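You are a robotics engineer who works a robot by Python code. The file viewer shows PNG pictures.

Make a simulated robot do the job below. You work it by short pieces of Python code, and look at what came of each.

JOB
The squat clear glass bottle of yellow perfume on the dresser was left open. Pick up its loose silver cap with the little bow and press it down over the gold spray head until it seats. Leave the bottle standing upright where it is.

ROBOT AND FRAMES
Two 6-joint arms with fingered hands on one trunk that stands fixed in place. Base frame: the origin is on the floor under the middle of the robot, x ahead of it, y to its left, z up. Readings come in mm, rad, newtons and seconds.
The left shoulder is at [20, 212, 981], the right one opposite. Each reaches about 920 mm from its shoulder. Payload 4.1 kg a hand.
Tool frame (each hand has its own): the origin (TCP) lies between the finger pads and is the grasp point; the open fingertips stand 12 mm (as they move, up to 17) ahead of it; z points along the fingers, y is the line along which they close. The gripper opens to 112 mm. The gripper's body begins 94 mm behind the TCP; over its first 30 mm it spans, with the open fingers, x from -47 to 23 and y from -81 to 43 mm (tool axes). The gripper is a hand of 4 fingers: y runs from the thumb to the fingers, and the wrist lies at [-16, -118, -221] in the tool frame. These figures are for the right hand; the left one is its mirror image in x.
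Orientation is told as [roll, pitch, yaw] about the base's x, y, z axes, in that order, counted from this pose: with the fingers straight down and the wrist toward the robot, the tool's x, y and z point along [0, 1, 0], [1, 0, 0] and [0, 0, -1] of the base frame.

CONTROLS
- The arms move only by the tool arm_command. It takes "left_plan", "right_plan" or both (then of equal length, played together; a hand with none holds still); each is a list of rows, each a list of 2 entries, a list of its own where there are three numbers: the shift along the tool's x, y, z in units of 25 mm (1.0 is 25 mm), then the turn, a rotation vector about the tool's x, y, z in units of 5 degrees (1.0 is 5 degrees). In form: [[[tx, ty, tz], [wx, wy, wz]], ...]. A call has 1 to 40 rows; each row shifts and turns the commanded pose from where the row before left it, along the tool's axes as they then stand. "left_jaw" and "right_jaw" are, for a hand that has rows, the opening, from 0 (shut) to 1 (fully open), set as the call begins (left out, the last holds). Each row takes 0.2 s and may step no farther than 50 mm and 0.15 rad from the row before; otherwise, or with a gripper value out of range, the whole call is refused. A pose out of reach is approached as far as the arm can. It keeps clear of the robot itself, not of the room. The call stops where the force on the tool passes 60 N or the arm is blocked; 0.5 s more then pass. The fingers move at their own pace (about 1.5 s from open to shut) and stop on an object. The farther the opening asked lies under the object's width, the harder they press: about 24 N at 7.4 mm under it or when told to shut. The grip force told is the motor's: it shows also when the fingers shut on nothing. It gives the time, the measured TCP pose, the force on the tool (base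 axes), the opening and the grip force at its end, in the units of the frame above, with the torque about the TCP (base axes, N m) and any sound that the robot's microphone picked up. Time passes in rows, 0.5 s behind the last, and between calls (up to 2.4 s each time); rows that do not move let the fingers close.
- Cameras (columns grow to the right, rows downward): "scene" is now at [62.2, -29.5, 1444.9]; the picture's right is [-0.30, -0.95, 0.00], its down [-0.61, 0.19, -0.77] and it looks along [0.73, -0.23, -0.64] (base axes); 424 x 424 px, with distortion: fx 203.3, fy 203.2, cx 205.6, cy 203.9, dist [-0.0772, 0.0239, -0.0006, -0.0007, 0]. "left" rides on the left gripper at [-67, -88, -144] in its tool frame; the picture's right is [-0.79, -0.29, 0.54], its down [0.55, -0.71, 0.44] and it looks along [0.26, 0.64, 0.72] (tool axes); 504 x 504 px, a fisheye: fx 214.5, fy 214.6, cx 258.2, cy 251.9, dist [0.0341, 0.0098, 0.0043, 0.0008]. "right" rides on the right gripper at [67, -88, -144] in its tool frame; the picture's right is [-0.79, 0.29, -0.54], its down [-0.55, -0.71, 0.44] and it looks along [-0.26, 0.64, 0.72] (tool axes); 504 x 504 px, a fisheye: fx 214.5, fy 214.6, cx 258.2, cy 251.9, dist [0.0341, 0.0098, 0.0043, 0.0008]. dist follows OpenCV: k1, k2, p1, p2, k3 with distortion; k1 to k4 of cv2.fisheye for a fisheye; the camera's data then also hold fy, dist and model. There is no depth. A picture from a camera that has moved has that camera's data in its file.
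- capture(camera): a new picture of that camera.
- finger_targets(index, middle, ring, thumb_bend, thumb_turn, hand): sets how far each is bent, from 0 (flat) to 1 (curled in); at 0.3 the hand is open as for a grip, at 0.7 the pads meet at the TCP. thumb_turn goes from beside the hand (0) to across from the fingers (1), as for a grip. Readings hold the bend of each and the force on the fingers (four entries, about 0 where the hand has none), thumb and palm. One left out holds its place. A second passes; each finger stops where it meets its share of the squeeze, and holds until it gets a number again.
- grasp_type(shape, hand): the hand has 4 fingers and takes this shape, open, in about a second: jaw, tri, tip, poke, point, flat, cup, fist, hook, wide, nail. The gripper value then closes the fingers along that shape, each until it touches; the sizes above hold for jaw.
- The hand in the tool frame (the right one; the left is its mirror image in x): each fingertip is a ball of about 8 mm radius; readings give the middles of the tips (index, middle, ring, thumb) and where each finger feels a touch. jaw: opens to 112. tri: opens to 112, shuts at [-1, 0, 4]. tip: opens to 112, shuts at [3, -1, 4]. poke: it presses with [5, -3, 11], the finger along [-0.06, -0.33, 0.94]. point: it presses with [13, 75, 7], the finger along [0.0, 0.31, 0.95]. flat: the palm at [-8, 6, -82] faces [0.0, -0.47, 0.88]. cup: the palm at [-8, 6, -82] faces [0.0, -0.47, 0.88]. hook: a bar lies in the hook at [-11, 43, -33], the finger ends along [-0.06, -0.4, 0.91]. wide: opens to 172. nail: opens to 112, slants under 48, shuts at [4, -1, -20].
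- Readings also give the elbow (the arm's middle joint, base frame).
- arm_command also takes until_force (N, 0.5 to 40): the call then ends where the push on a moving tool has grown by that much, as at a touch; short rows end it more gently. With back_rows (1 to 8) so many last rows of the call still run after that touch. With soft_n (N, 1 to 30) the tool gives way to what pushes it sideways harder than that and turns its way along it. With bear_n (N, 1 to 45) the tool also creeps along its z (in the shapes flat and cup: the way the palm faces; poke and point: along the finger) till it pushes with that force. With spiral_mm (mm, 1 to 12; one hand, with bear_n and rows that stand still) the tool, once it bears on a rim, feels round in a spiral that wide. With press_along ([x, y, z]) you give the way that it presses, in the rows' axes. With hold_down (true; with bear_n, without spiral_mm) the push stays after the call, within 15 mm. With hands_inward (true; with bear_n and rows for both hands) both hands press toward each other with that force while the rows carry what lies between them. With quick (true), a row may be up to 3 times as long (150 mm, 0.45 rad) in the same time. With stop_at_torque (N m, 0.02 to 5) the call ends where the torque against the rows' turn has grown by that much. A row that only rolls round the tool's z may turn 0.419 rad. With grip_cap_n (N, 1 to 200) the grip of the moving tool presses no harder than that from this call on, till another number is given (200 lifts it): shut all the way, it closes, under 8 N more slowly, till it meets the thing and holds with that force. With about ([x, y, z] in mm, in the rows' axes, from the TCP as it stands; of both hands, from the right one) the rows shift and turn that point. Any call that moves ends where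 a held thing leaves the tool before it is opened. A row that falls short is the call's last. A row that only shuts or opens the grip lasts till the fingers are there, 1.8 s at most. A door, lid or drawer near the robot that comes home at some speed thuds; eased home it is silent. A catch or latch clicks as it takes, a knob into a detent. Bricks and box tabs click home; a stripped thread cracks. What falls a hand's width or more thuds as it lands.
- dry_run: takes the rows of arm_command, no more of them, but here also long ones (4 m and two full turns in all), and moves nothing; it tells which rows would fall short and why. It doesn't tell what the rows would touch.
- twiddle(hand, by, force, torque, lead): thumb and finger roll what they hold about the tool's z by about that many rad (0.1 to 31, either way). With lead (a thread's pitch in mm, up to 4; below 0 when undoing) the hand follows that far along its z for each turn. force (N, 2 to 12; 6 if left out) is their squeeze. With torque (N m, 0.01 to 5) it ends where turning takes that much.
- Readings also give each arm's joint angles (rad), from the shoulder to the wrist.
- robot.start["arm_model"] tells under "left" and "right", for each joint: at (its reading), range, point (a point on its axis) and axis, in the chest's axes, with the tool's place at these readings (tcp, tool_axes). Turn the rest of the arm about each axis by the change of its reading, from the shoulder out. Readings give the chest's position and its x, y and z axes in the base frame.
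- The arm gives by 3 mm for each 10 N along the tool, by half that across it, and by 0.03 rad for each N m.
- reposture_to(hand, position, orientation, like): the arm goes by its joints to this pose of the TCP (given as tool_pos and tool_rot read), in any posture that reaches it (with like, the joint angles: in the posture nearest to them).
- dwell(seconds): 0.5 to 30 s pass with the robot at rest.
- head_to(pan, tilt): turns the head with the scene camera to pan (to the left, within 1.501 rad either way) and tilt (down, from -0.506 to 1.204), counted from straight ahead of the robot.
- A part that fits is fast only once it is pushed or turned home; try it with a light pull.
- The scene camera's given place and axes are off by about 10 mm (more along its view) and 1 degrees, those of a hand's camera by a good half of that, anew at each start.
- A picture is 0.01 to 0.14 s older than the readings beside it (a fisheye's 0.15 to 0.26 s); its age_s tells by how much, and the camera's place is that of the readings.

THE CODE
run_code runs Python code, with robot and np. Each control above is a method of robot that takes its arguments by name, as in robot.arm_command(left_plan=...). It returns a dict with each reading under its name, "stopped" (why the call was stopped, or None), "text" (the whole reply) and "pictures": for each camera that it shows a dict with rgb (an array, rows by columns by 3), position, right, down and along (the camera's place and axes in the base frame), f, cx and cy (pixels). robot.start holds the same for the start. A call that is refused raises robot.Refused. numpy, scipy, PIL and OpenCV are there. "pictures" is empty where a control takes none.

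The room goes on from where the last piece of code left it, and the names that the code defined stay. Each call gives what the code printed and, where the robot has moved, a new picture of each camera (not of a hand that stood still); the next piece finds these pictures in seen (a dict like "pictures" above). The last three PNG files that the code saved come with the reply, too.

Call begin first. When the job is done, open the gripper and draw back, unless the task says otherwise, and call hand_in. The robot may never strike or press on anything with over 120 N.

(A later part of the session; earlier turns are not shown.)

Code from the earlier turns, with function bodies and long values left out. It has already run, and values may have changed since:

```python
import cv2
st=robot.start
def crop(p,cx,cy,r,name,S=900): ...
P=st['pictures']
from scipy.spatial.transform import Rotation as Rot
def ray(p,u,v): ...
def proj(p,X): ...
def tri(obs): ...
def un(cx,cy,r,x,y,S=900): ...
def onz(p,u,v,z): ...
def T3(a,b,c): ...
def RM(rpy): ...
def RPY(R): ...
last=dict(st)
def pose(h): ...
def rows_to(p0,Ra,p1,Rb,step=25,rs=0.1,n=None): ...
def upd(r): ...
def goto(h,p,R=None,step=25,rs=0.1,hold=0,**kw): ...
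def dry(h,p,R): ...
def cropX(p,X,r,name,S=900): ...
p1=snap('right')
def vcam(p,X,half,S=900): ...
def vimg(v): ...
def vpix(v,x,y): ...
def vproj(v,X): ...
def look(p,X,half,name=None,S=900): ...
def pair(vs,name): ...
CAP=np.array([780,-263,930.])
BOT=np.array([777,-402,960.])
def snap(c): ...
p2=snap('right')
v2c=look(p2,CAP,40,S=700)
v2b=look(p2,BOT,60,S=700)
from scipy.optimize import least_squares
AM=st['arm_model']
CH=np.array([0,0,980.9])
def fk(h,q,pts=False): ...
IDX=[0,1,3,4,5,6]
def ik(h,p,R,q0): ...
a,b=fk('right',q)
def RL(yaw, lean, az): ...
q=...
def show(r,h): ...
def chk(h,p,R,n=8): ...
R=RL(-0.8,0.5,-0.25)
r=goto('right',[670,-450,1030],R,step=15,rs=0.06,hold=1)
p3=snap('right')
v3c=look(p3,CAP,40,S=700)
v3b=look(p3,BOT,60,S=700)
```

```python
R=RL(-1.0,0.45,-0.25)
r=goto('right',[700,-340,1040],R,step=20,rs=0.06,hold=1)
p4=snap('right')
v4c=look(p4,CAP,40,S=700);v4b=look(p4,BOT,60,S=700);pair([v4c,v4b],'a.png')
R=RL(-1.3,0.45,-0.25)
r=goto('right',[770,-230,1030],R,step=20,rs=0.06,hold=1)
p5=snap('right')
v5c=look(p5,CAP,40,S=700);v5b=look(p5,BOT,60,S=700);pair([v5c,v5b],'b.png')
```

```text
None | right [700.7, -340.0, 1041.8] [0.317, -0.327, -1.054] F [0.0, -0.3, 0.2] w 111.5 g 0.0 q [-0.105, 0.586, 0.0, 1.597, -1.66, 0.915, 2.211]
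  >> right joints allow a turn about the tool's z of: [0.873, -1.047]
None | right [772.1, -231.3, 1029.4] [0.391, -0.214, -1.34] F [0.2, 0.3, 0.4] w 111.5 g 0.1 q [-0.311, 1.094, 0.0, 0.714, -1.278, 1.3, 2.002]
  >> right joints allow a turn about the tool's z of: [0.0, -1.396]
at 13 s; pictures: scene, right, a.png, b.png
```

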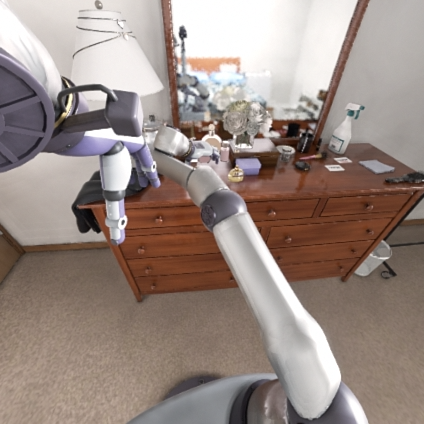

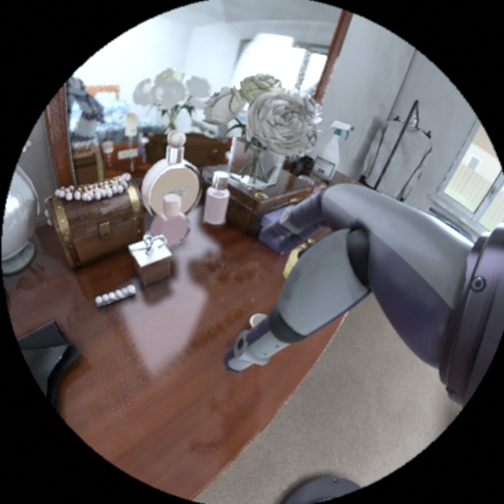

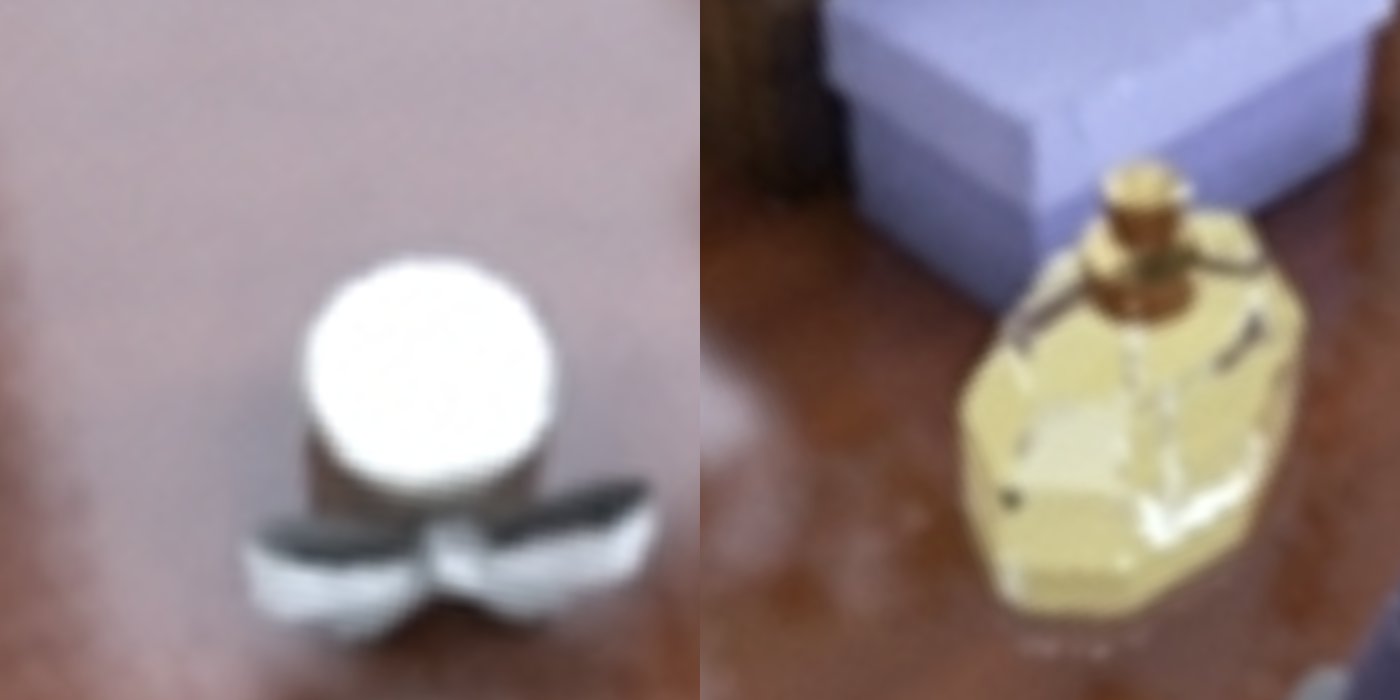

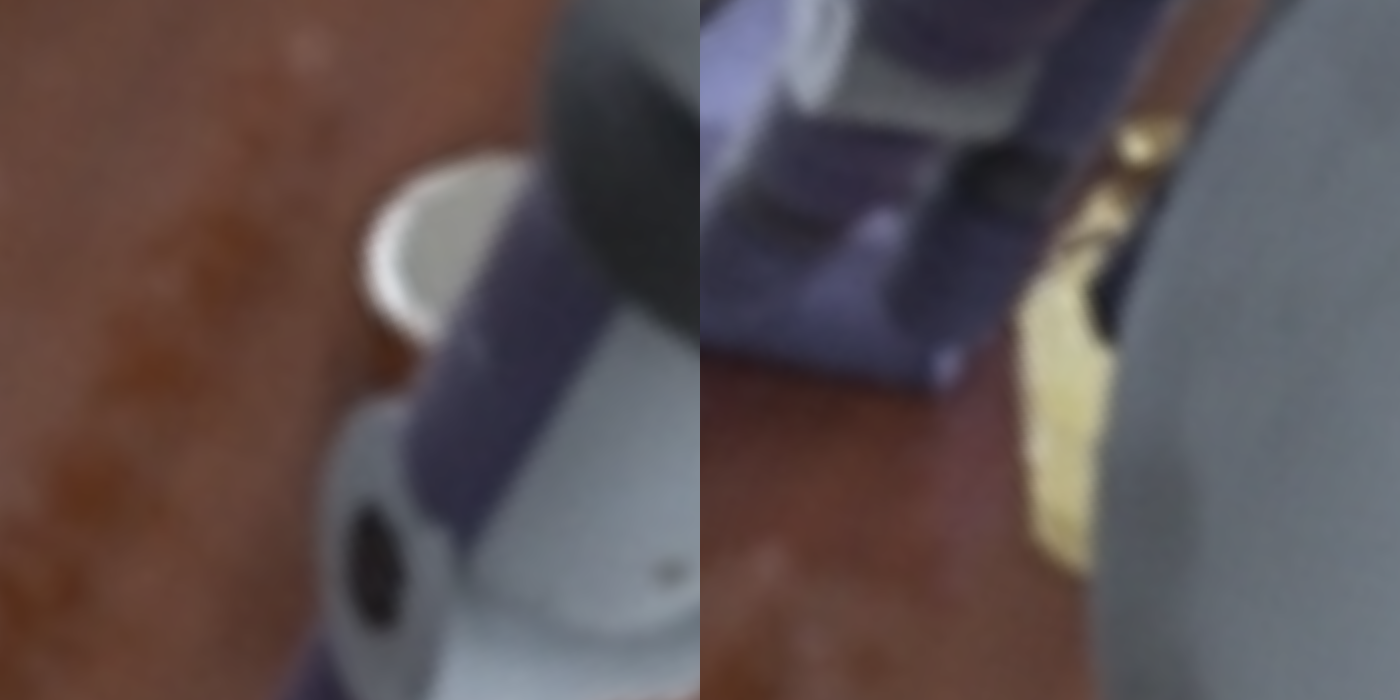

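```python
sift=cv2.SIFT_create(contrastThreshold=0.02)
def handmask(h):
    m=np.zeros((504,504),'uint8');cv2.circle(m,(256,252),243,255,-1)
    poly=np.array([[255,225],[325,178],[400,190],[504,215],[504,430],[440,385],[375,305],[300,350],[235,382],[215,360],[270,300],[280,262]])
    if h=='left':poly[:,0]=512-poly[:,0]
    cv2.fillPoly(m,[poly.astype('int32')],0);return m
def camdirs(p,uv):
    x=(uv[:,0]-p['cx'])/p['f'];y=(uv[:,1]-p['cy'])/p['fy'];td=np.hypot(x,y);t=td.copy();k=p['dist']
    for _ in range(30): t=td/(1+k[0]*t**2+k[1]*t**4+k[2]*t**6+k[3]*t**8)
    return np.stack([np.sin(t)*x/td,np.sin(t)*y/td,np.cos(t)],1)
def feats(p,h):
    if 'kp' not in p:
        g=cv2.cvtColor(p['rgb'].astype('uint8'),cv2.COLOR_RGB2GRAY)
        g=cv2.resize(g,None,fx=2,fy=2,interpolation=cv2.INTER_CUBIC)
        k,d=sift.detectAndCompute(g,cv2.resize(handmask(h),None,fx=2,fy=2))
        p['kp']=(np.array([a.pt for a in k])-0.25+0.5)/2-0.5;p['de']=d;p['cd']=camdirs(p,p['kp'])
def CR(p): return np.stack([p['right'],p['down'],p['along']],1)
def corr(p,x):
    R=CR(p);q=dict(p);Rn=R@Rot.from_rotvec(x[3:6]).as_matrix()
    q['position']=np.array(p['position'])+R@x[:3];q['right'],q['down'],q['along']=Rn.T;return q
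def epi(a,b,da,db):
    A=da@CR(a).T;B=db@CR(b).T;t=b['position']-a['position'];t=t/np.linalg.norm(t)
    n1=np.cross(t,A);n2=np.cross(t,B)
    return np.sum(n1*B,1)/np.sqrt(np.sum(n1**2,1)+np.sum(n2**2,1))*214
def matches(ps,h):
    M=[];bf=cv2.BFMatcher()
    for p in ps:feats(p,h)
    for i in range(len(ps)):
        for j in range(i+1,len(ps)):
            a,b=ps[i],ps[j]
            if np.linalg.norm(a['position']-b['position'])<25:continue
            m=[(x.queryIdx,x.trainIdx) for x,y in bf.knnMatch(a['de'],b['de'],k=2) if x.distance<0.72*y.distance]
            if len(m)<5:continue
            m=np.array(m);da,db=a['cd'][m[:,0]],b['cd'][m[:,1]];e=epi(a,b,da,db);ok=abs(e)<5
            M.append((i,j,da[ok],db[ok]))
    return M
def calib(ps,h):
    M=matches(ps,h);print([(i,j,len(d)) for i,j,d,_ in M])
    def f(x):
        cs=[corr(p,x) for p in ps]
        return np.concatenate([epi(cs[i],cs[j],a,b) for i,j,a,b in M]+[x[:3]/5*0.3,x[3:]/0.01*0.3])
    s=least_squares(f,np.zeros(6),loss='soft_l1',f_scale=0.3,x_scale=[5,5,5,.01,.01,.01])
    print('median',np.median(abs(f(np.zeros(6)))),'->',np.median(abs(s.fun)),s.x[:3],np.degrees(s.x[3:]))
    print('sd',np.sqrt(np.diag(np.linalg.inv(s.jac.T@s.jac)))*0.3*np.array([1,1,1,57,57,57]))
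    return s.x
p0=dict(P['right'])
XR=calib([p0,p1,p2,p3,p4,p5],'right')
capobs=[(p1,un(181,251,40,473,390)),(p2,vpix(v2c,318,282)),(p3,vpix(v3c,354,314)),(p4,vpix(v4c,430,374)),(p0,un(195,160,60,260,490))]
sprobs=[(p1,un(267,284,50,598,345)),(p2,vpix(v2b,360,170)),(p3,vpix(v3b,397,195)),(p4,vpix(v4b,445,186)),(p0,un(195,160,60,622,515))]
for x in (np.zeros(6),XR):
    print(tri([(corr(p,x),*uv) for p,uv in capobs]),tri([(corr(p,x),*uv) for p,uv in sprobs]))
```

```text
[(0, 1, 42), (0, 2, 16), (0, 3, 18), (0, 4, 13), (0, 5, 4), (1, 2, 224), (1, 3, 45), (1, 4, 24), (1, 5, 4), (2, 3, 101), (2, 4, 13), (2, 5, 7), (3, 4, 33), (3, 5, 7), (4, 5, 37)]
median 0.9252464814401767 -> 0.6021017905470992 [-7.89 12.45  2.77] [-0.28 -0.43  0.35]
sd [1.28 1.37 1.34 0.06 0.05 0.05]
(array([ 763.53, -264.14,  954.26]), [3.9, 2.0, 4.6, 2.3, 3.2]) (array([ 759.07, -397.54, 1005.89]), [4.6, 1.6, 3.8, 1.8, 2.6])
(array([ 768.01, -259.74,  931.09]), [0.6, 1.6, 2.3, 1.8, 1.4]) (array([ 762.44, -398.48,  984.08]), [0.2, 1.6, 1.6, 0.8, 0.9])
at 13 s; pictures: none, as the robot has not moved
```

```python
ps=[p0,p1,p2,p3,p4,p5]
p0['tp'],p0['tR']=np.array(st['right_tool_pos']),RM(st['right_tool_rot'])
for p in ps:
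    print(p['position'],p['tR'].T@(p['position']-p['tp']),(p['tR'].T@CR(p)).round(3).ravel()*100,p['age_s'])
M=matches(ps,'right')
for x in (np.zeros(6),XR):
    cs=[corr(p,x) for p in ps]
    print([(i,j,round(float(np.median(epi(cs[i],cs[j],a,b))),2),round(float(np.median(abs(epi(cs[i],cs[j],a,b)))),2)) for i,j,a,b in M])
for i,j,a,b in M:
    if len(a)<20:continue
    def f(x): return np.r_[epi(ps[i],corr(ps[j],x),a,b),x[:3]/5*0.3,x[3:]/0.01*0.3]
    s=least_squares(f,np.zeros(6),loss='soft_l1',f_scale=0.3,x_scale=[5,5,5,.01,.01,.01]);print(i,j,np.median(abs(s.fun)),s.x[:3],np.degrees(s.x[3:]))
```

```text
[ 255.7 -250.2 1392. ] [  67.11  -87.28 -143.35] [-79.2 -55.3 -25.8  28.6 -70.9  64.4 -53.9  43.6  72. ] 0.218
[ 540.5 -250.7 1150. ] [  65.66  -88.09 -145.04] [-79.2 -55.4 -25.6  28.8 -70.8  64.5 -53.9  43.7  72. ] 0.222
[ 535.5 -309.6 1130.5] [  66.8   -88.1  -144.27] [-79.3 -55.3 -25.7  28.7 -71.   64.3 -53.8  43.6  72.2] 0.22
[ 593.4 -323.1 1135.2] [  67.39  -87.61 -143.41] [-79.2 -55.3 -25.8  28.6 -71.   64.4 -53.9  43.6  72. ] 0.204
[ 651.  -214.6 1162. ] [  66.67  -87.89 -143.08] [-79.2 -55.4 -25.7  28.7 -70.9  64.4 -53.9  43.6  72.1] 0.206
[ 752.3 -112.9 1165.5] [  67.6   -88.15 -143.5 ] [-79.3 -55.2 -25.9  28.6 -71.1  64.2 -53.9  43.5  72.1] 0.192
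[(0, 1, -0.64, 0.87), (0, 2, -0.32, 0.48), (0, 3, 1.41, 1.41), (0, 4, 0.05, 0.61), (0, 5, 1.6, 1.6), (1, 2, -0.76, 0.81), (1, 3, -1.0, 1.09), (1, 4, -0.54, 0.66), (1, 5, -0.45, 0.86), (2, 3, -2.12, 2.14), (2, 4, -0.09, 0.47), (2, 5, -0.11, 0.47), (3, 4, 1.28, 1.38), (3, 5, 1.57, 1.57), (4, 5, 0.15, 0.35)]
[(0, 1, -0.21, 0.53), (0, 2, -0.16, 0.35), (0, 3, 0.69, 1.08), (0, 4, -0.37, 0.54), (0, 5, 0.43, 0.43), (1, 2, -0.66, 0.7), (1, 3, 0.28, 0.36), (1, 4, 0.37, 0.48), (1, 5, -0.48, 1.17), (2, 3, -0.39, 0.64), (2, 4, 0.16, 0.32), (2, 5, -0.16, 0.51), (3, 4, 1.25, 1.36), (3, 5, 1.42, 1.42), (4, 5, -0.09, 0.26)]
0 1 0.25601892221289774 [ 4.27 -0.97  1.19] [-0.57 -0.12 -0.16]
1 2 0.1722000070008639 [-0.69 -0.23  1.32] [ 0.46  0.19 -0.14]
1 3 0.22423884524786372 [-2.85 -0.4   0.19] [ 0.7  -0.78  0.02]
1 4 0.17917665571712532 [ 0.87 -1.66 -3.68] [ 0.18 -0.93  0.32]
2 3 0.3029136856273826 [-1.01 -0.63 -1.31] [ 0.3  -0.89 -0.21]
3 4 0.17921211221198724 [ 3.43 -0.27 -4.62] [-0.09  0.17  0.6 ]
4 5 0.17905211879088265 [ 0.14 -0.36 -0.31] [ 0.25 -0.42 -0.25]
at 13 s; pictures: none, as the robot has not moved
```

```python
def calib2(ps,hs,extra=[]):
    M=[];bf=cv2.BFMatcher()
    for p,h in zip(ps,hs):feats(p,h)
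    for i in range(len(ps)):
        for j in range(i+1,len(ps)):
            a,b=ps[i],ps[j]
            if np.linalg.norm(a['position']-b['position'])<25:continue
            m=[(x.queryIdx,x.trainIdx) for x,y in bf.knnMatch(a['de'],b['de'],k=2) if x.distance<0.72*y.distance]
            if len(m)<5:continue
            m=np.array(m);da,db=a['cd'][m[:,0]],b['cd'][m[:,1]];e=epi(a,b,da,db);ok=abs(e)<5
            M.append((i,j,da[ok],db[ok]))
    n=len(ps);sm=np.array([3.5,3.5,3.5,.008,.008,.008]);sv=np.array([1,1,1,.005,.005,.005])
    ix={id(p):i for i,p in enumerate(ps)}
    def cams(z):
        z=z.reshape(-1,6)
        return [corr(p,z[0 if h=='right' else 1]*sm+z[2+i]*sv) for i,(p,h) in enumerate(zip(ps,hs))]
    def rob(e): return np.sign(e)*np.sqrt(2*np.log1p(e*e/2))
    def f(z):
        cs=cams(z);o=[rob(epi(cs[i],cs[j],a,b)/0.3) for i,j,a,b in M]
        for ob in extra:
            oo=[(cs[ix[id(p)]],*uv) for p,uv in ob];X,_=tri(oo)
            o+= [ (proj(c,X)[0]-[u,v])/0.35 for c,u,v in oo]
        return np.concatenate(o+[z])
    s=least_squares(f,np.zeros(6*(n+2)));z=s.x.reshape(-1,6)
    print('median',np.median(abs(s.fun))*0.3);print('mount',z[:2]*sm*[1,1,1,57,57,57]);print(z[2:]*sv*[1,1,1,57,57,57])
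    cs=cams(s.x)
    for p,c in zip(ps,cs):p['c']={k:v for k,v in c.items() if k!='c'}
    return z[0]*sm,z[1]*sm
XR,XL=calib2(ps,['right']*6,[capobs,sprobs])
print(tri([(p['c'],*uv) for p,uv in capobs]),tri([(p['c'],*uv) for p,uv in sprobs]))
```

```text
median 0.20169011170949053
mount [[ 0.06  3.33 -1.08 -0.4  -0.49 -0.07]
 [-0.    0.   -0.    0.    0.    0.  ]]
[[ 0.12  0.56  0.15 -0.03  0.06  0.06]
 [ 1.22  0.2  -0.03 -0.49 -0.1   0.18]
 [-0.84 -0.48  0.4  -0.05  0.16  0.03]
 [ 0.08  0.59 -0.67  0.23 -0.43 -0.38]
 [-0.7  -0.36 -0.18 -0.01  0.19  0.14]
 [ 0.12 -0.24  0.25  0.2  -0.06 -0.07]]
(array([ 761.83, -262.15,  946.85]), [0.2, 0.5, 0.4, 0.6, 1.3]) (array([ 757.46, -397.62,  998.89]), [0.5, 0.3, 0.2, 0.2, 0.2])
at 13 s; pictures: none, as the robot has not moved
```

```python
r=upd(robot.grasp_type(shape='tip',hand='right'));show(r,'right');print(r['right_fingertips'],r['right_bend'])
Z=[[0,0,0],[0,0,0]]
for j in (0.24,0.5):
    r=upd(robot.arm_command(right_plan=[Z]*3,right_jaw=j));print(j,r['right_gripper_width'],r['right_fingertips'],r['right_bend'])
# sizes
CT=np.array([761.8,-262.2,946.9]);SP=np.array([757.5,-397.6,998.9])
def ring(c,rad,n=60): 
    a=np.linspace(0,2*np.pi,n);return np.array(c)+rad*np.stack([np.cos(a),np.sin(a),0*a],1)
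def overlay(v,rings,col=(255,0,0)):
    im=v['img'].copy()
    for rg in rings:
        for x,y in vproj(v,rg): cv2.circle(im,(int(round(x)),int(round(y))),1,col,-1)
    w=dict(v);w['img']=im;return w
vs=[overlay(look(p['c'],CT-[0,0,15],35,S=500),[ring(CT,13),ring(CT-[0,0,32],13)]) for p in (p1,p3,p4)];pair(vs,'a.png')
vs=[overlay(look(p['c'],SP-[0,0,15],30,S=500),[ring(SP,6.5),ring(SP-[0,0,13],9.5),ring(SP-[0,0,26],9.5)]) for p in (p2,p3,p4)];pair(vs,'b.png')
```

```text
None | right [772.2, -231.3, 1029.7] [0.393, -0.211, -1.343] F [-0.5, 0.0, 0.2] w 111.9 g 0.1 q [-0.311, 1.094, 0.0, 0.716, -1.278, 1.3, 2.002]
[[12.2, 63.0, 4.1], [-11.1, -14.2, -32.9], [-27.3, -18.6, -38.0], [-0.2, -63.8, 2.2]] [0.3, 0.9, 0.9, 0.3, 0.97]
0.24 28.9 [[7.8, 20.1, 4.2], [-11.0, -15.3, -34.7], [-26.8, -21.5, -45.7], [-0.1, -22.2, 4.0]] [0.62, 0.91, 0.94, 0.6, 1.0]
0.5 55.0 [[9.5, 34.8, 4.3], [-11.0, -15.3, -34.7], [-26.8, -21.5, -45.7], [0.2, -37.1, 2.9]] [0.51, 0.91, 0.94, 0.52, 1.0]
at 18 s; pictures: scene, right, a.png, b.png
```

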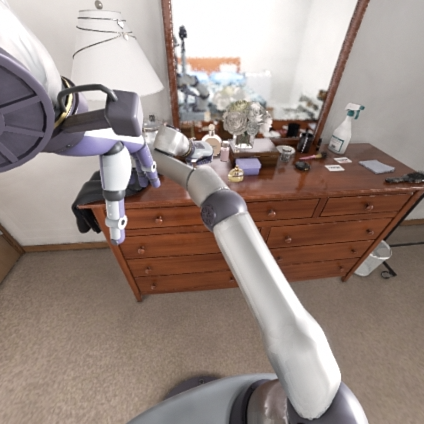

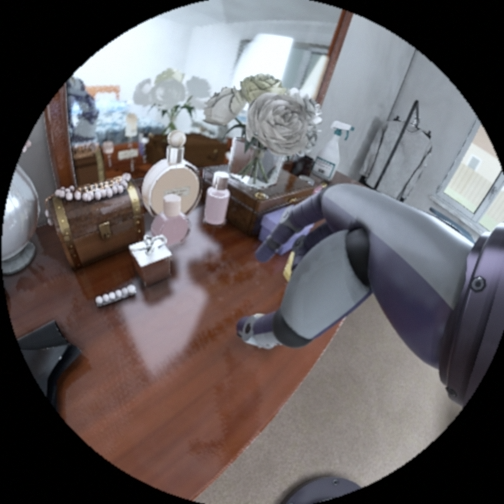

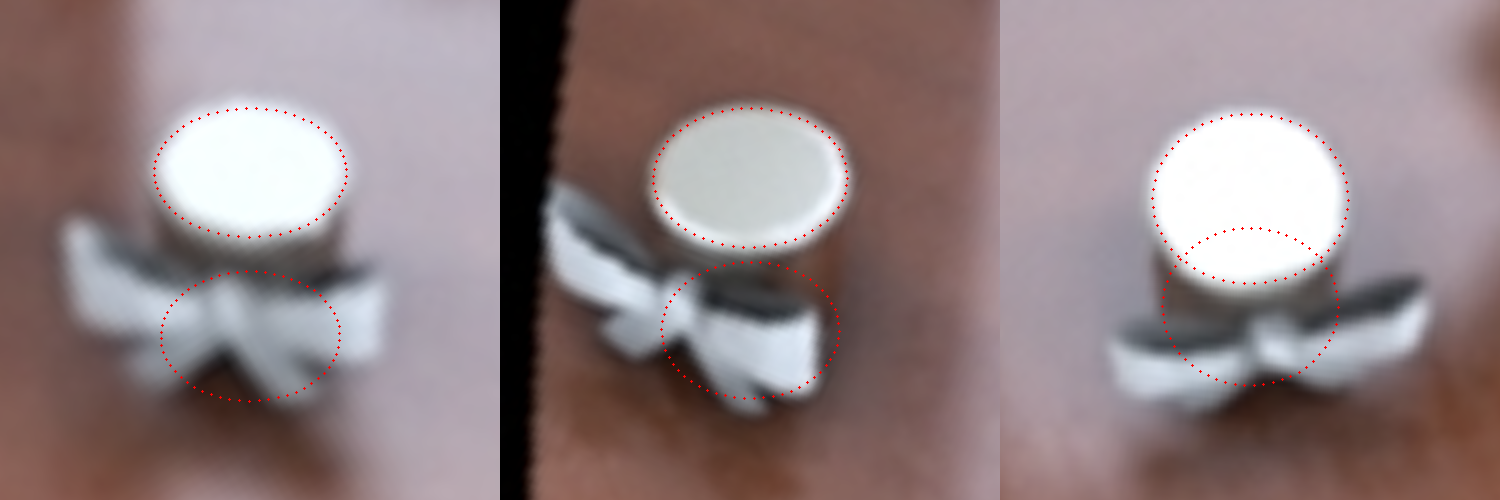

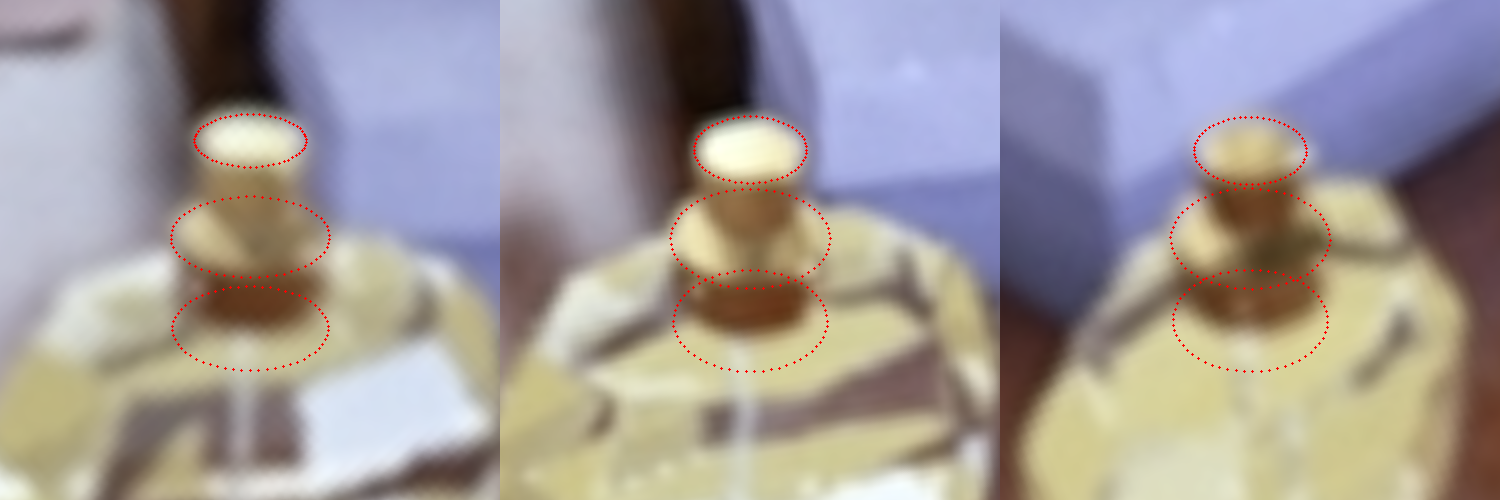

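```python
va=look(p1['c'],CT-[0,0,15],35,S=500);vb=look(p4['c'],CT-[0,0,15],35,S=500);vc=look(p3['c'],CT-[0,0,15],35,S=500)
bl=tri([(p1['c'],*vpix(va,70,222)),(p4['c'],*vpix(vb,112,338)),(p3['c'],*vpix(vc,55,190))])
br=tri([(p1['c'],*vpix(va,382,275)),(p4['c'],*vpix(vb,424,285)),(p3['c'],*vpix(vc,315,312))])
bk=tri([(p1['c'],*vpix(va,226,300)),(p4['c'],*vpix(vb,272,342)),(p3['c'],*vpix(vc,178,300))])
print(bl,br,bk);d=br[0]-bl[0];print('bow axis az',np.arctan2(d[1],d[0]),np.linalg.norm(d))
for p in (p1,p2,p3,p4,p5):pass
vs=[look(p['c'],[850,-470,930],90,S=500) for p in (p2,p3,p4)];pair(vs,'a.png');VB=vs
vs=[look(p['c'],[900,-440,1100],140,S=500) for p in (p3,p4,p5)];pair(vs,'b.png');VF=vs
```

```text
(array([ 750.12, -238.21,  947.95]), [1.0, 0.9, 0.7]) (array([ 740.92, -277.93,  947.15]), [0.4, 0.6, 0.5]) (array([ 744.66, -258.09,  938.91]), [0.5, 0.3, 0.3])
bow axis az -1.7985271706973947 40.78058012232703
at 18 s; pictures: a.png, b.png
```

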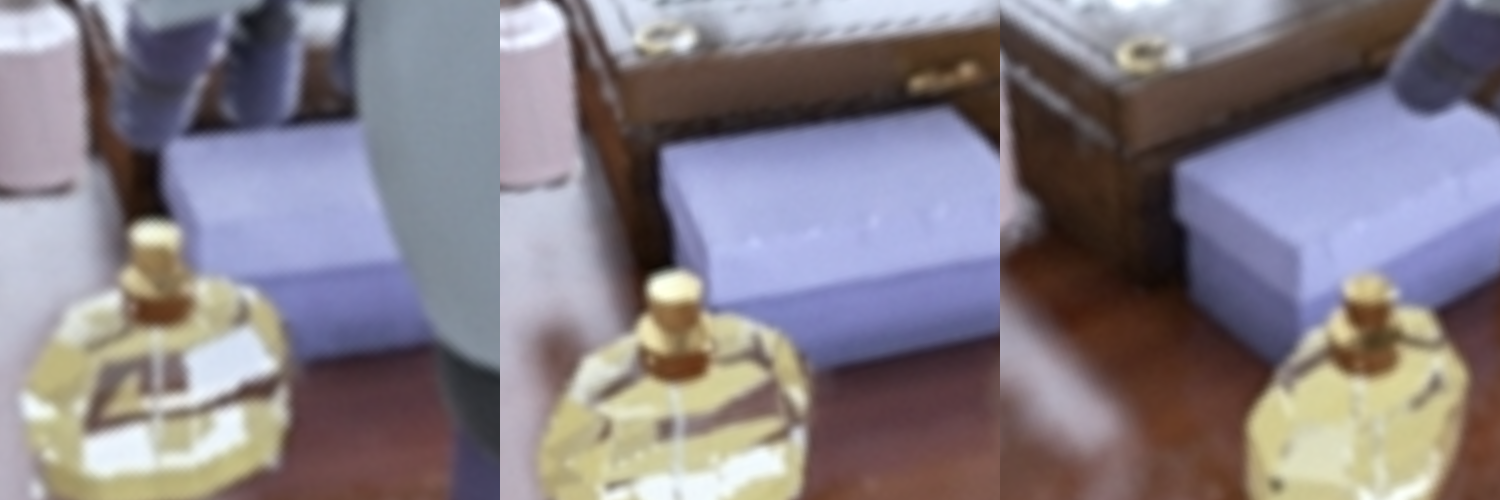

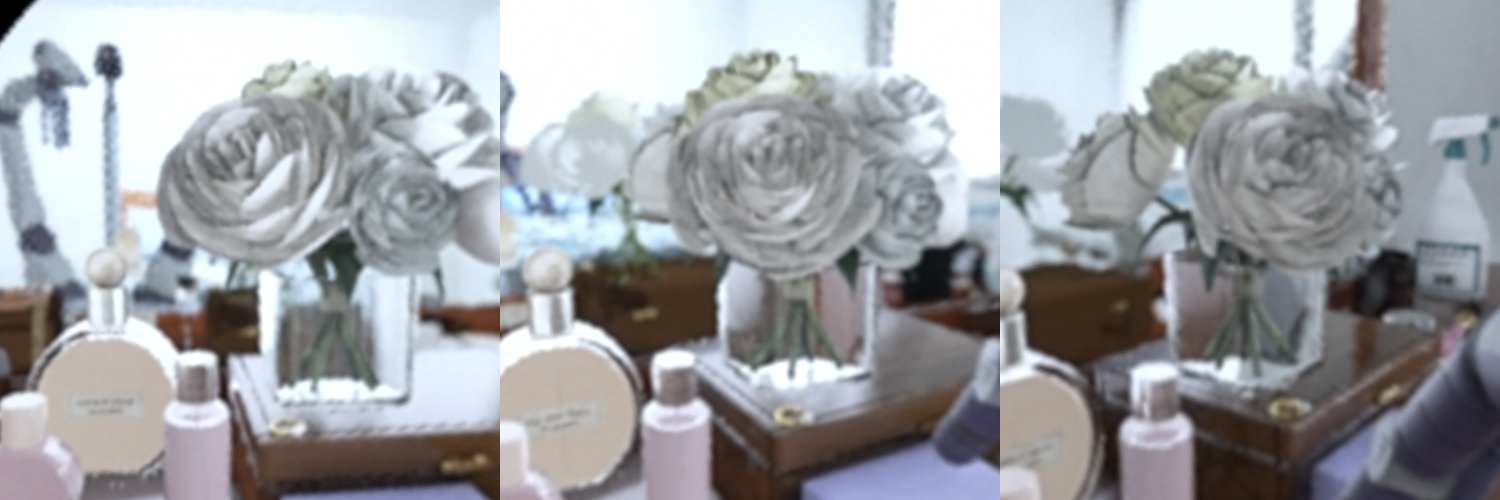

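```python
print('box corner bottom',tri([(p3['c'],*vpix(VB[1],165,150)),(p4['c'],*vpix(VB[2],175,168)),(p2['c'],*vpix(VB[0],163,145))]))
print('rose',tri([(p3['c'],*vpix(VF[0],240,155)),(p4['c'],*vpix(VF[1],272,152)),(p5['c'],*vpix(VF[2],308,165))]))
o,d=ray(p4['c'],*vpix(VB[2],190,298));Xc=tri([(p3['c'],*vpix(VB[1],165,150)),(p4['c'],*vpix(VB[2],175,168))])[0]
t=np.dot(Xc[:2]-o[:2],d[:2])/np.dot(d[:2],d[:2]);print('table from box',o+t*d)
PIN=np.array([3.8,-1,4.1]);sk=np.arctan2(7.9,42.3)
def RP(phi,th):
    y=np.array([np.cos(phi),np.sin(phi),0]);f=np.array([-np.sin(phi),np.cos(phi),0])
    z=f*np.sin(th)+np.array([0,0,-np.cos(th)]);x=np.cross(y,z)
    return np.stack([x,y,z],1)@Rot.from_rotvec([0,0,sk]).as_matrix()
print(RP(-1.6,0.5)@[7.9,42.3,0])
qq=last['right_joint angles']
for th in (0.45,0.55,0.62):
  for phi in (-1.7,-1.6,-1.5,-1.35,-1.2):
    R=RP(phi,th);o=[]
    for X in (CT-[0,0,11],CT+[0,0,30],SP+[0,0,30],SP):
        q,e=ik('right',X-R@PIN,R,qq);o.append(f'elb {q[3]:.2f} w {q[5]:.2f} e{e:.0f} |')
    print(th,phi,*o)
```

```text
box corner bottom (array([ 859.67, -442.54,  973.38]), [0.5, 0.3, 0.8])
rose (array([ 859.68, -418.89, 1151.26]), [1.5, 3.9, 2.5])
table from box [ 858.03 -445.59  919.28]
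[ -1.26 -43.01  -0.  ]
0.45 -1.7 elb 0.41 w 1.50 e9 | elb 0.41 w 1.52 e16 | elb 0.41 w 1.43 e22 | elb 0.41 w 1.42 e16 |
0.45 -1.6 elb 0.41 w 1.47 e1 | elb 0.41 w 1.49 e8 | elb 0.41 w 1.39 e16 | elb 0.41 w 1.38 e9 |
0.45 -1.5 elb 0.77 w 1.30 e0 | elb 0.41 w 1.45 e1 | elb 0.41 w 1.35 e10 | elb 0.41 w 1.34 e3 |
0.45 -1.35 elb 0.99 w 1.13 e0 | elb 0.84 w 1.22 e0 | elb 0.40 w 1.29 e2 | elb 0.70 w 1.17 e0 |
0.45 -1.2 elb 1.13 w 0.99 e0 | elb 1.01 w 1.07 e0 | elb 0.64 w 1.13 e0 | elb 0.84 w 1.02 e0 |
0.55 -1.7 elb 0.69 w 1.39 e0 | elb 0.41 w 1.50 e3 | elb 0.41 w 1.40 e9 | elb 0.41 w 1.39 e2 |
0.55 -1.6 elb 0.91 w 1.26 e0 | elb 0.75 w 1.35 e0 | elb 0.41 w 1.36 e2 | elb 0.72 w 1.25 e0 |
0.55 -1.5 elb 1.06 w 1.15 e0 | elb 0.93 w 1.23 e0 | elb 0.70 w 1.22 e0 | elb 0.87 w 1.13 e0 |
0.55 -1.35 elb 1.20 w 1.00 e0 | elb 1.10 w 1.07 e0 | elb 0.88 w 1.06 e0 | elb 1.01 w 0.98 e0 |
0.55 -1.2 elb 1.30 w 0.86 e0 | elb 1.21 w 0.93 e0 | elb 0.96 w 0.93 e0 | elb 1.08 w 0.85 e0 |
0.62 -1.7 elb 0.93 w 1.29 e0 | elb 0.05 w 1.55 e0 | elb 0.57 w 1.34 e0 | elb 0.80 w 1.24 e0 |
0.62 -1.6 elb 1.08 w 1.18 e0 | elb 0.03 w 1.52 e8 | elb 0.81 w 1.20 e0 | elb 0.95 w 1.13 e0 |
0.62 -1.5 elb 1.20 w 1.08 e0 | elb 1.10 w 1.14 e0 | elb 0.94 w 1.09 e0 | elb 1.06 w 1.02 e0 |
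0.62 -1.35 elb 1.32 w 0.93 e0 | elb 1.24 w 0.99 e0 | elb 1.05 w 0.94 e0 | elb 1.15 w 0.87 e0 |
0.62 -1.2 elb 1.41 w 0.79 e0 | elb 1.33 w 0.84 e0 | elb 1.10 w 0.81 e0 | elb 1.20 w 0.74 e0 |
at 18 s; pictures: none, as the robot has not moved
```

```python
print(last['left_joint angles'])
CAML=np.array([-67,-88,-144.]);AXL=np.array([0.26,0.64,0.72])
def segd(a,b,c,d):
    s=np.linspace(0,1,12)[:,None];return np.min(np.linalg.norm((a+s*(b-a))[:,None]-(c+s*(d-c))[None],axis=2))
def caps(h,q):
    p,R,PP=fk(h,q,True);sx=1 if h=='right' else -1
    T=lambda v:p+R@(np.array(v,float)*[sx,1,1])
    return [(PP[1],PP[3],60),(PP[3],PP[5],50),(PP[5],T([-16,-30,-120]),50),(T([-13,-15,-110]),T([-13,0,-45]),60),(T([0,0,-40]),T([0,0,-10]),35),(T([20,-70,-160]),T([67,-88,-144]),28)]
def clear(ql,qr): return min(segd(a,b,c,d)-r1-r2 for a,b,r1 in caps('left',ql) for c,d,r2 in caps('right',qr))
Rg=RP(-1.6,0.55);Rb=RP(-1.35,0.55)
qg,_=ik('right',CT-[0,0,11]-Rg@PIN,Rg,qq);qb,_=ik('right',SP-[0,0,5]-Rb@PIN,Rb,qq)
box=np.array([[x,y,z] for x in(-31,52) for y in (-57,45) for z in (-142,-13)])
for cam in ([520,-170,1000],[560,-270,1000],[590,-290,1000]):
  for roll,pit,yaw in [(0,-1.0,0),(0,-1.1,-0.4),(0,-1.3,-0.4),(-0.5,-1.1,0),(0.5,-1.1,-0.6),(0,-0.5,-0.3),(0,-0.3,-0.6)]:
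    R=RM([roll,pit,yaw]);p=np.array(cam)-R@CAML
    for q0 in ([-1,0.8,0,1,-0.5,0.8,0.7],[-1,0.8,0,1,0.8,-0.8,-0.7]):
        q,e=ik('left',p,R,q0)
        if e>2:continue
        B=p+box@R.T;d=SP-cam;d/=np.linalg.norm(d)
        print(cam,(roll,pit,yaw),p.round(),q[IDX],'clr',round(clear(q,qg)),round(clear(q,qb)),'minz',round(B[:,2].min()),'maxx',round(B[:,0].max()),'off',round(np.degrees(np.arccos(d@R@AXL))))
```

```text
[-1.127, 0.087, 0.0, 1.623, -0.565, 1.25, 0.721]
[520, -170, 1000] (0, -1.0, 0) [ 689. -103.  996.] [-0.5   1.02  1.72 -2.64  1.28  2.6 ] clr -4 148 minz 955 maxx 702 off 60
[520, -170, 1000] (0, -1.0, 0) [ 689. -103.  996.] [-0.7   1.04  1.43  0.76 -1.13 -0.79] clr -4 148 minz 955 maxx 702 off 60
[520, -170, 1000] (0, -1.1, -0.4) [ 701. -174. 1013.] [-0.64  1.07  1.45  0.25 -0.99 -0.47] clr -50 115 minz 968 maxx 729 off 39
[520, -170, 1000] (0, -1.1, -0.4) [ 701. -174. 1013.] [-0.64  1.07  1.45  0.25 -0.99 -0.47] clr -50 115 minz 968 maxx 729 off 39
[520, -170, 1000] (0, -1.3, -0.4) [ 696. -171. 1046.] [-0.64  1.09  1.48  0.14 -1.23 -0.41] clr -63 103 minz 995 maxx 715 off 44
[520, -170, 1000] (0, -1.3, -0.4) [ 696. -171. 1046.] [-0.64  1.09  1.48  0.14 -1.23 -0.41] clr -63 103 minz 995 maxx 715 off 44
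[520, -170, 1000] (-0.5, -1.1, 0) [ 701. -180. 1007.] [-0.62  1.11  1.45  0.2  -1.07 -0.21] clr -42 121 minz 950 maxx 734 off 39
[520, -170, 1000] (-0.5, -1.1, 0) [ 701. -180. 1007.] [-0.62  1.11  1.45  0.2  -1.07 -0.21] clr -42 121 minz 950 maxx 734 off 39
[520, -170, 1000] (0.5, -1.1, -0.6) [ 694. -134. 1036.] [-0.7   1.03  1.46  0.48 -1.13 -0.86] clr -46 115 minz 983 maxx 707 off 50
[520, -170, 1000] (0, -0.5, -0.3) [ 680. -149.  916.] [-0.47  1.01  1.57 -2.55  0.55  2.41] clr 2 150 minz 900 maxx 727 off 46
[520, -170, 1000] (0, -0.5, -0.3) [ 680. -149.  916.] [-0.59  1.03  1.19  1.34 -0.41 -1.47] clr 2 150 minz 900 maxx 727 off 46
[520, -170, 1000] (0, -0.3, -0.6) [ 662. -186.  888.] [-0.45  1.07  1.39 -2.4   0.13  2.07] clr -10 137 minz 884 maxx 724 off 39
[520, -170, 1000] (0, -0.3, -0.6) [ 662. -186.  888.] [-0.44  1.1   1.09  2.66 -0.18 -3.  ] clr -9 137 minz 884 maxx 724 off 39
[560, -270, 1000] (0, -1.0, 0) [ 729. -203.  996.] [-0.62  1.28  1.21 -2.47  1.11  2.4 ] clr -77 72 minz 955 maxx 742 off 49
[560, -270, 1000] (0, -1.0, 0) [ 729. -203.  996.] [-0.76  1.31  0.82  0.97 -0.94 -1.13] clr -77 72 minz 955 maxx 742 off 49
[560, -270, 1000] (0, -1.1, -0.4) [ 741. -274. 1013.] [-0.72  1.35  0.8   0.47 -0.67 -0.71] clr -107 36 minz 968 maxx 769 off 29
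[560, -270, 1000] (0, -1.1, -0.4) [ 741. -274. 1013.] [-0.72  1.35  0.8   0.47 -0.67 -0.71] clr -107 36 minz 968 maxx 769 off 29
[560, -270, 1000] (0, -1.3, -0.4) [ 736. -271. 1046.] [-0.72  1.37  0.85  0.28 -0.9  -0.55] clr -88 30 minz 995 maxx 755 off 36
[560, -270, 1000] (0, -1.3, -0.4) [ 736. -271. 1046.] [-0.72  1.37  0.85  0.28 -0.9  -0.55] clr -88 30 minz 995 maxx 755 off 36
[560, -270, 1000] (-0.5, -1.1, 0) [ 741. -280. 1007.] [-0.71  1.4   0.79  0.38 -0.73 -0.41] clr -113 36 minz 950 maxx 774 off 29
[560, -270, 1000] (-0.5, -1.1, 0) [ 741. -280. 1007.] [-0.71  1.4   0.79  0.38 -0.73 -0.41] clr -113 36 minz 950 maxx 774 off 29
[560, -270, 1000] (0.5, -1.1, -0.6) [ 734. -234. 1036.] [-0.58  1.28  1.11 -2.76  1.01  2.31] clr -99 37 minz 983 maxx 747 off 41
[560, -270, 1000] (0.5, -1.1, -0.6) [ 734. -234. 1036.] [-0.76  1.31  0.84  0.68 -0.86 -1.13] clr -99 37 minz 983 maxx 747 off 41
[560, -270, 1000] (0, -0.5, -0.3) [ 720. -249.  916.] [-0.61  1.29  1.05 -2.03  0.47  1.94] clr -83 68 minz 900 maxx 767 off 36
[560, -270, 1000] (0, -0.5, -0.3) [ 720. -249.  916.] [-0.61  1.37  0.52  2.07 -0.48 -2.26] clr -83 68 minz 900 maxx 767 off 36
[590, -290, 1000] (0, -1.0, 0) [ 759. -223.  996.] [-0.62  1.41  0.9  -2.4   0.98  2.27] clr -97 56 minz 955 maxx 772 off 49
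[590, -290, 1000] (0, -1.0, 0) [ 759. -223.  996.] [-0.73  1.48  0.41  1.13 -0.8  -1.39] clr -97 56 minz 955 maxx 772 off 49
[590, -290, 1000] (0, -1.1, -0.4) [ 771. -294. 1013.] [-0.67  1.64  0.04  1.04 -0.28 -1.35] clr -100 20 minz 968 maxx 799 off 29
[590, -290, 1000] (0, -1.1, -0.4) [ 771. -294. 1013.] [-0.67  1.64  0.04  1.04 -0.28 -1.35] clr -100 20 minz 968 maxx 799 off 29
[590, -290, 1000] (0, -1.3, -0.4) [ 766. -291. 1046.] [-0.71  1.63  0.23  0.4  -0.55 -0.72] clr -86 21 minz 995 maxx 785 off 36
[590, -290, 1000] (0, -1.3, -0.4) [ 766. -291. 1046.] [-0.71  1.63  0.23  0.4  -0.55 -0.72] clr -86 21 minz 995 maxx 785 off 36
[590, -290, 1000] (0.5, -1.1, -0.6) [ 764. -254. 1036.] [-0.59  1.44  0.77 -2.7   0.83  2.21] clr -83 23 minz 983 maxx 777 off 41
[590, -290, 1000] (0.5, -1.1, -0.6) [ 764. -254. 1036.] [-0.74  1.49  0.39  0.85 -0.65 -1.38] clr -83 23 minz 983 maxx 777 off 41
[590, -290, 1000] (0, -0.5, -0.3) [ 750. -269.  916.] [-0.67  1.57  0.45 -1.35  0.48  1.22] clr -107 48 minz 900 maxx 797 off 36
at 18 s; pictures: none, as the robot has not moved
```

```python
def pin_goto(X,R,**kw): return goto('right',np.array(X)-R@PIN,R,**kw)
r=pin_goto(CT+[-15,0,55],Rg,step=12,rs=0.05,hold=1)
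r=upd(robot.grasp_type(shape='fist',hand='left'))
R=RM([0,-1.0,0]);q,e=ik('left',np.array([520,60,1080.]),R,[-0.7,1,0,1.4,0.76,-1.1,-0.8]);print(q,e,clear(q,np.array(last['right_joint angles'])))
r=upd(robot.reposture_to(hand='left',position=[520,60,1080],orientation=[0,-1.0,0],like=list(map(float,q))));show(r,'left')
p6=snap('right')
v=overlay(look(corr(p6,XR),CT,50,S=800),[ring(CT,13.5)]);pair([v],'a.png')
```

```text
None | right [739.6, -261.8, 1003.2] [0.546, 0.094, -1.757] F [0.5, 0.4, -0.7] w 55.0 g 0.1 q [-0.272, 0.993, 0.0, 0.887, -1.105, 1.349, 2.496]
  >> right joints allow a turn about the tool's z of: [0.0, -1.571]
[-0.75  0.43  0.    2.29  0.75 -1.32 -0.64] 3.9423733813505653e-13 113.30768648237245
None | left [519.4, 60.2, 1079.5] [0.002, -1.002, -0.001] F [-0.4, -1.4, 0.1] w 0.0 g 0.0 q [-0.744, 0.426, 0.0, 2.29, 0.744, -1.323, -0.635]
at 26 s; pictures: scene, right, left, a.png
```

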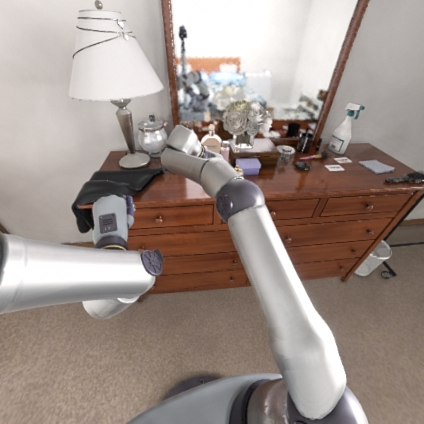

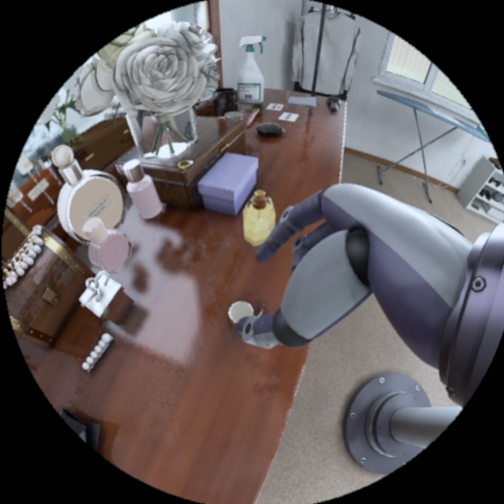

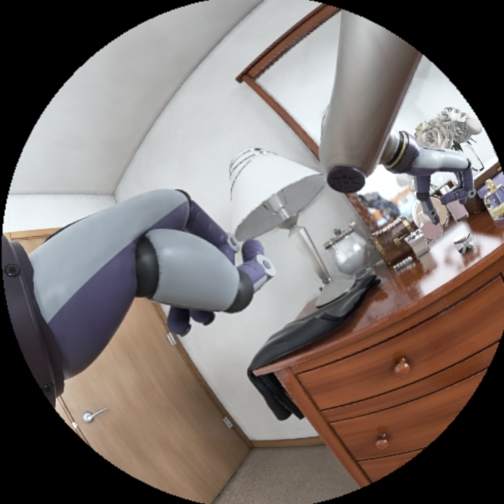

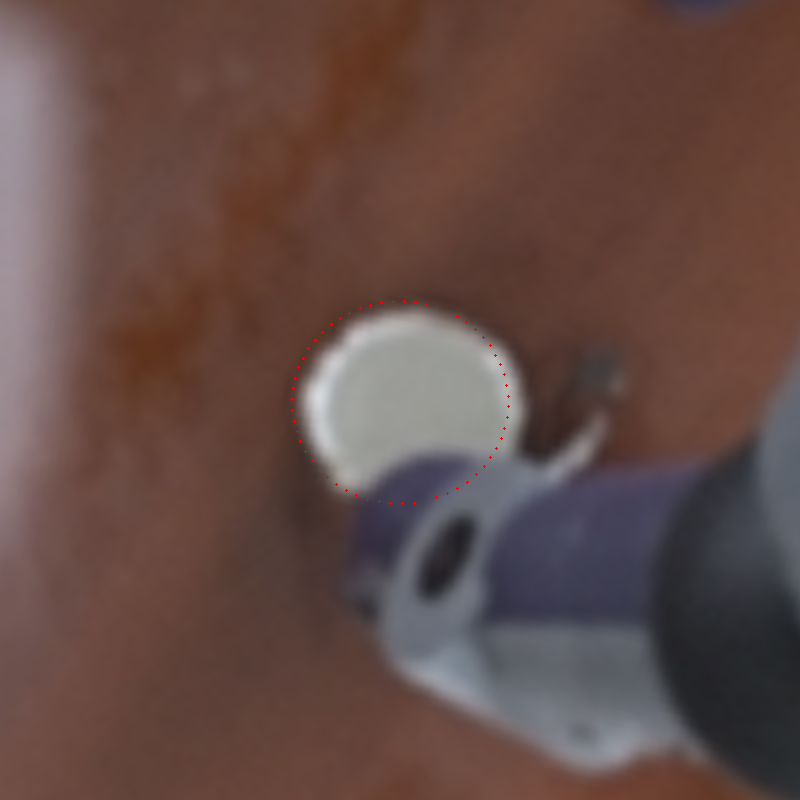

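```python
R=RM([0,-1.0,-0.15]);cam=np.array([485,-115,975.]);p=cam-R@CAML
q,e=ik('left',p,R,last['left_joint angles']);print(p,q,e,clear(q,qg),clear(q,np.array(last['right_joint angles'])))
r=goto('left',p,R,step=18,rs=0.05,hold=1)
l1=snap('left')
v=look(l1,CT+[0,0,25],80,S=900);pair([v],'a.png')
```

```text
[661.84 -73.97 971.25] [-0.63  0.97  0.    1.74  0.5  -1.2  -0.55] 2.5404735595036766e-13 46.0435000522522 89.29325729450176
None | left [662.9, -73.4, 972.7] [-0.004, -1.0, -0.148] F [0.2, 0.2, 0.7] w 0.0 g 0.2 q [-0.63, 0.962, 0.0, 1.735, 0.501, -1.194, -0.552]
  >> left joints allow a turn about the tool's z of: [1.571, -1.047]
at 29 s; pictures: scene, left, a.png
```

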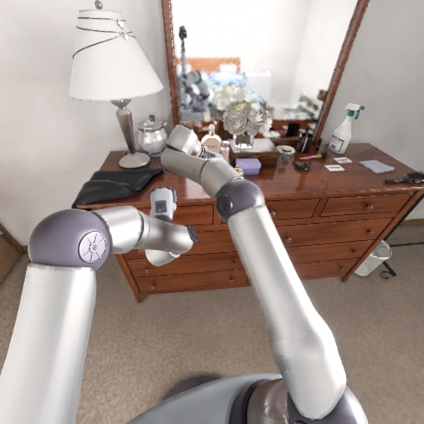

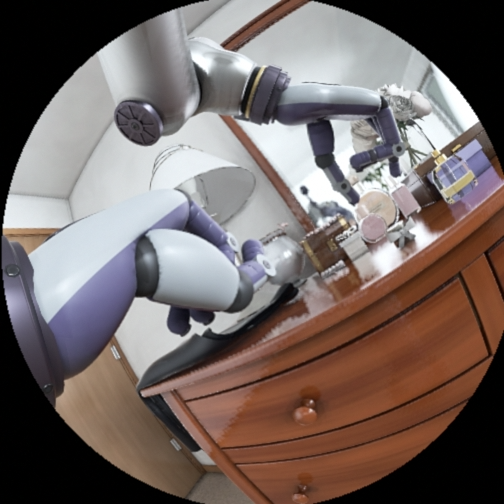

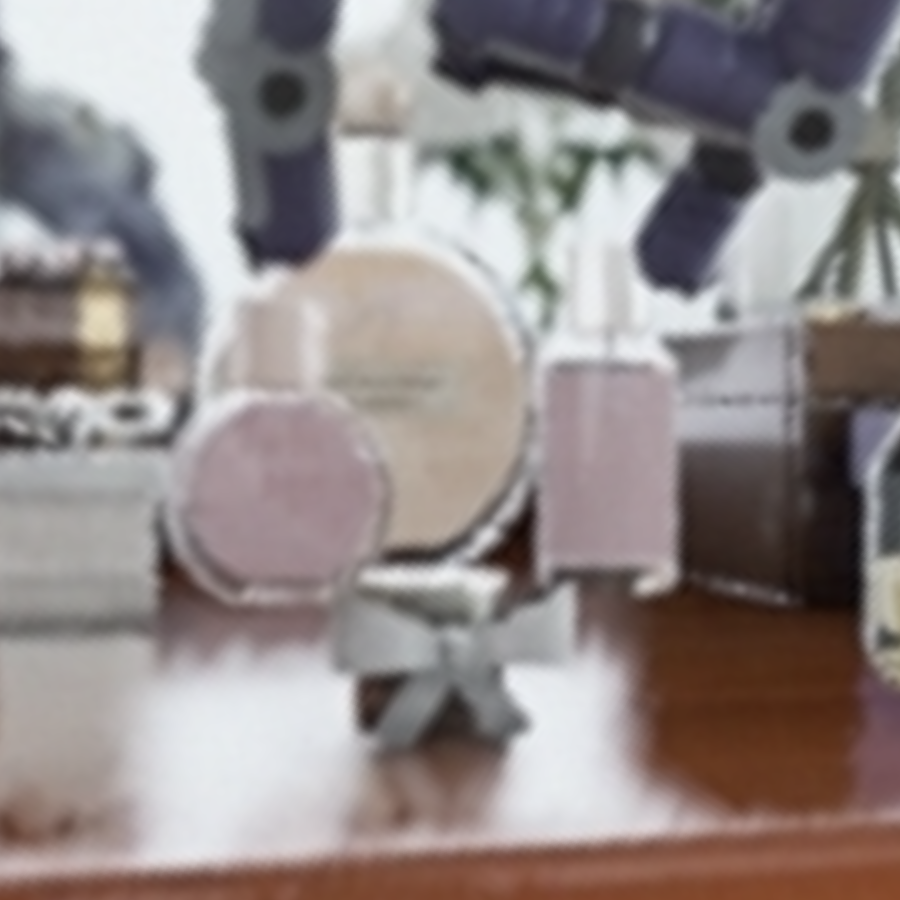

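```python
CT=np.array([760.8,-261.8,946.9])
r=pin_goto(CT+[0,0,14],Rg,step=8,rs=0.03,hold=1,until_force=4)
def tips(h='right'):
    p,R=pose(h);return p+np.array(last[h+'_fingertips'])@R.T
def ball(c,v,rad=8):
    a=np.linspace(0,2*np.pi,40)[:,None];return c+rad*(np.cos(a)*v['rt']+np.sin(a)*v['dn'])
def both(X,half=45,rings=[],name='a.png',S=750,tp=True):
    pr=snap('right');pl=snap('left');vs=[]
    for p,x in ((pr,XR),(pl,XL)):
        v=look(corr(p,x),X,half,S=S);t=tips()
        vs.append(overlay(v,rings+([ball(t[0],v),ball(t[3],v)] if tp else [])))
    pair(vs,name);return pr,pl,vs
print(tips())
pr,pl,vs=both(CT,50,[ring(CT,13.5)])
```

```text
None | right [756.1, -262.0, 962.4] [0.546, 0.094, -1.757] F [-0.7, -0.2, 1.0] w 55.0 g 0.1 q [-0.243, 1.073, 0.0, 0.843, -1.119, 1.307, 2.515]
  >> right joints allow a turn about the tool's z of: [0.0, -1.571]
[[ 759.84 -298.08  960.39]
 [ 731.56 -244.16  987.67]
 [ 713.8  -234.65  989.45]
 [ 764.63 -225.79  963.52]]
at 31 s; pictures: scene, right, a.png
```

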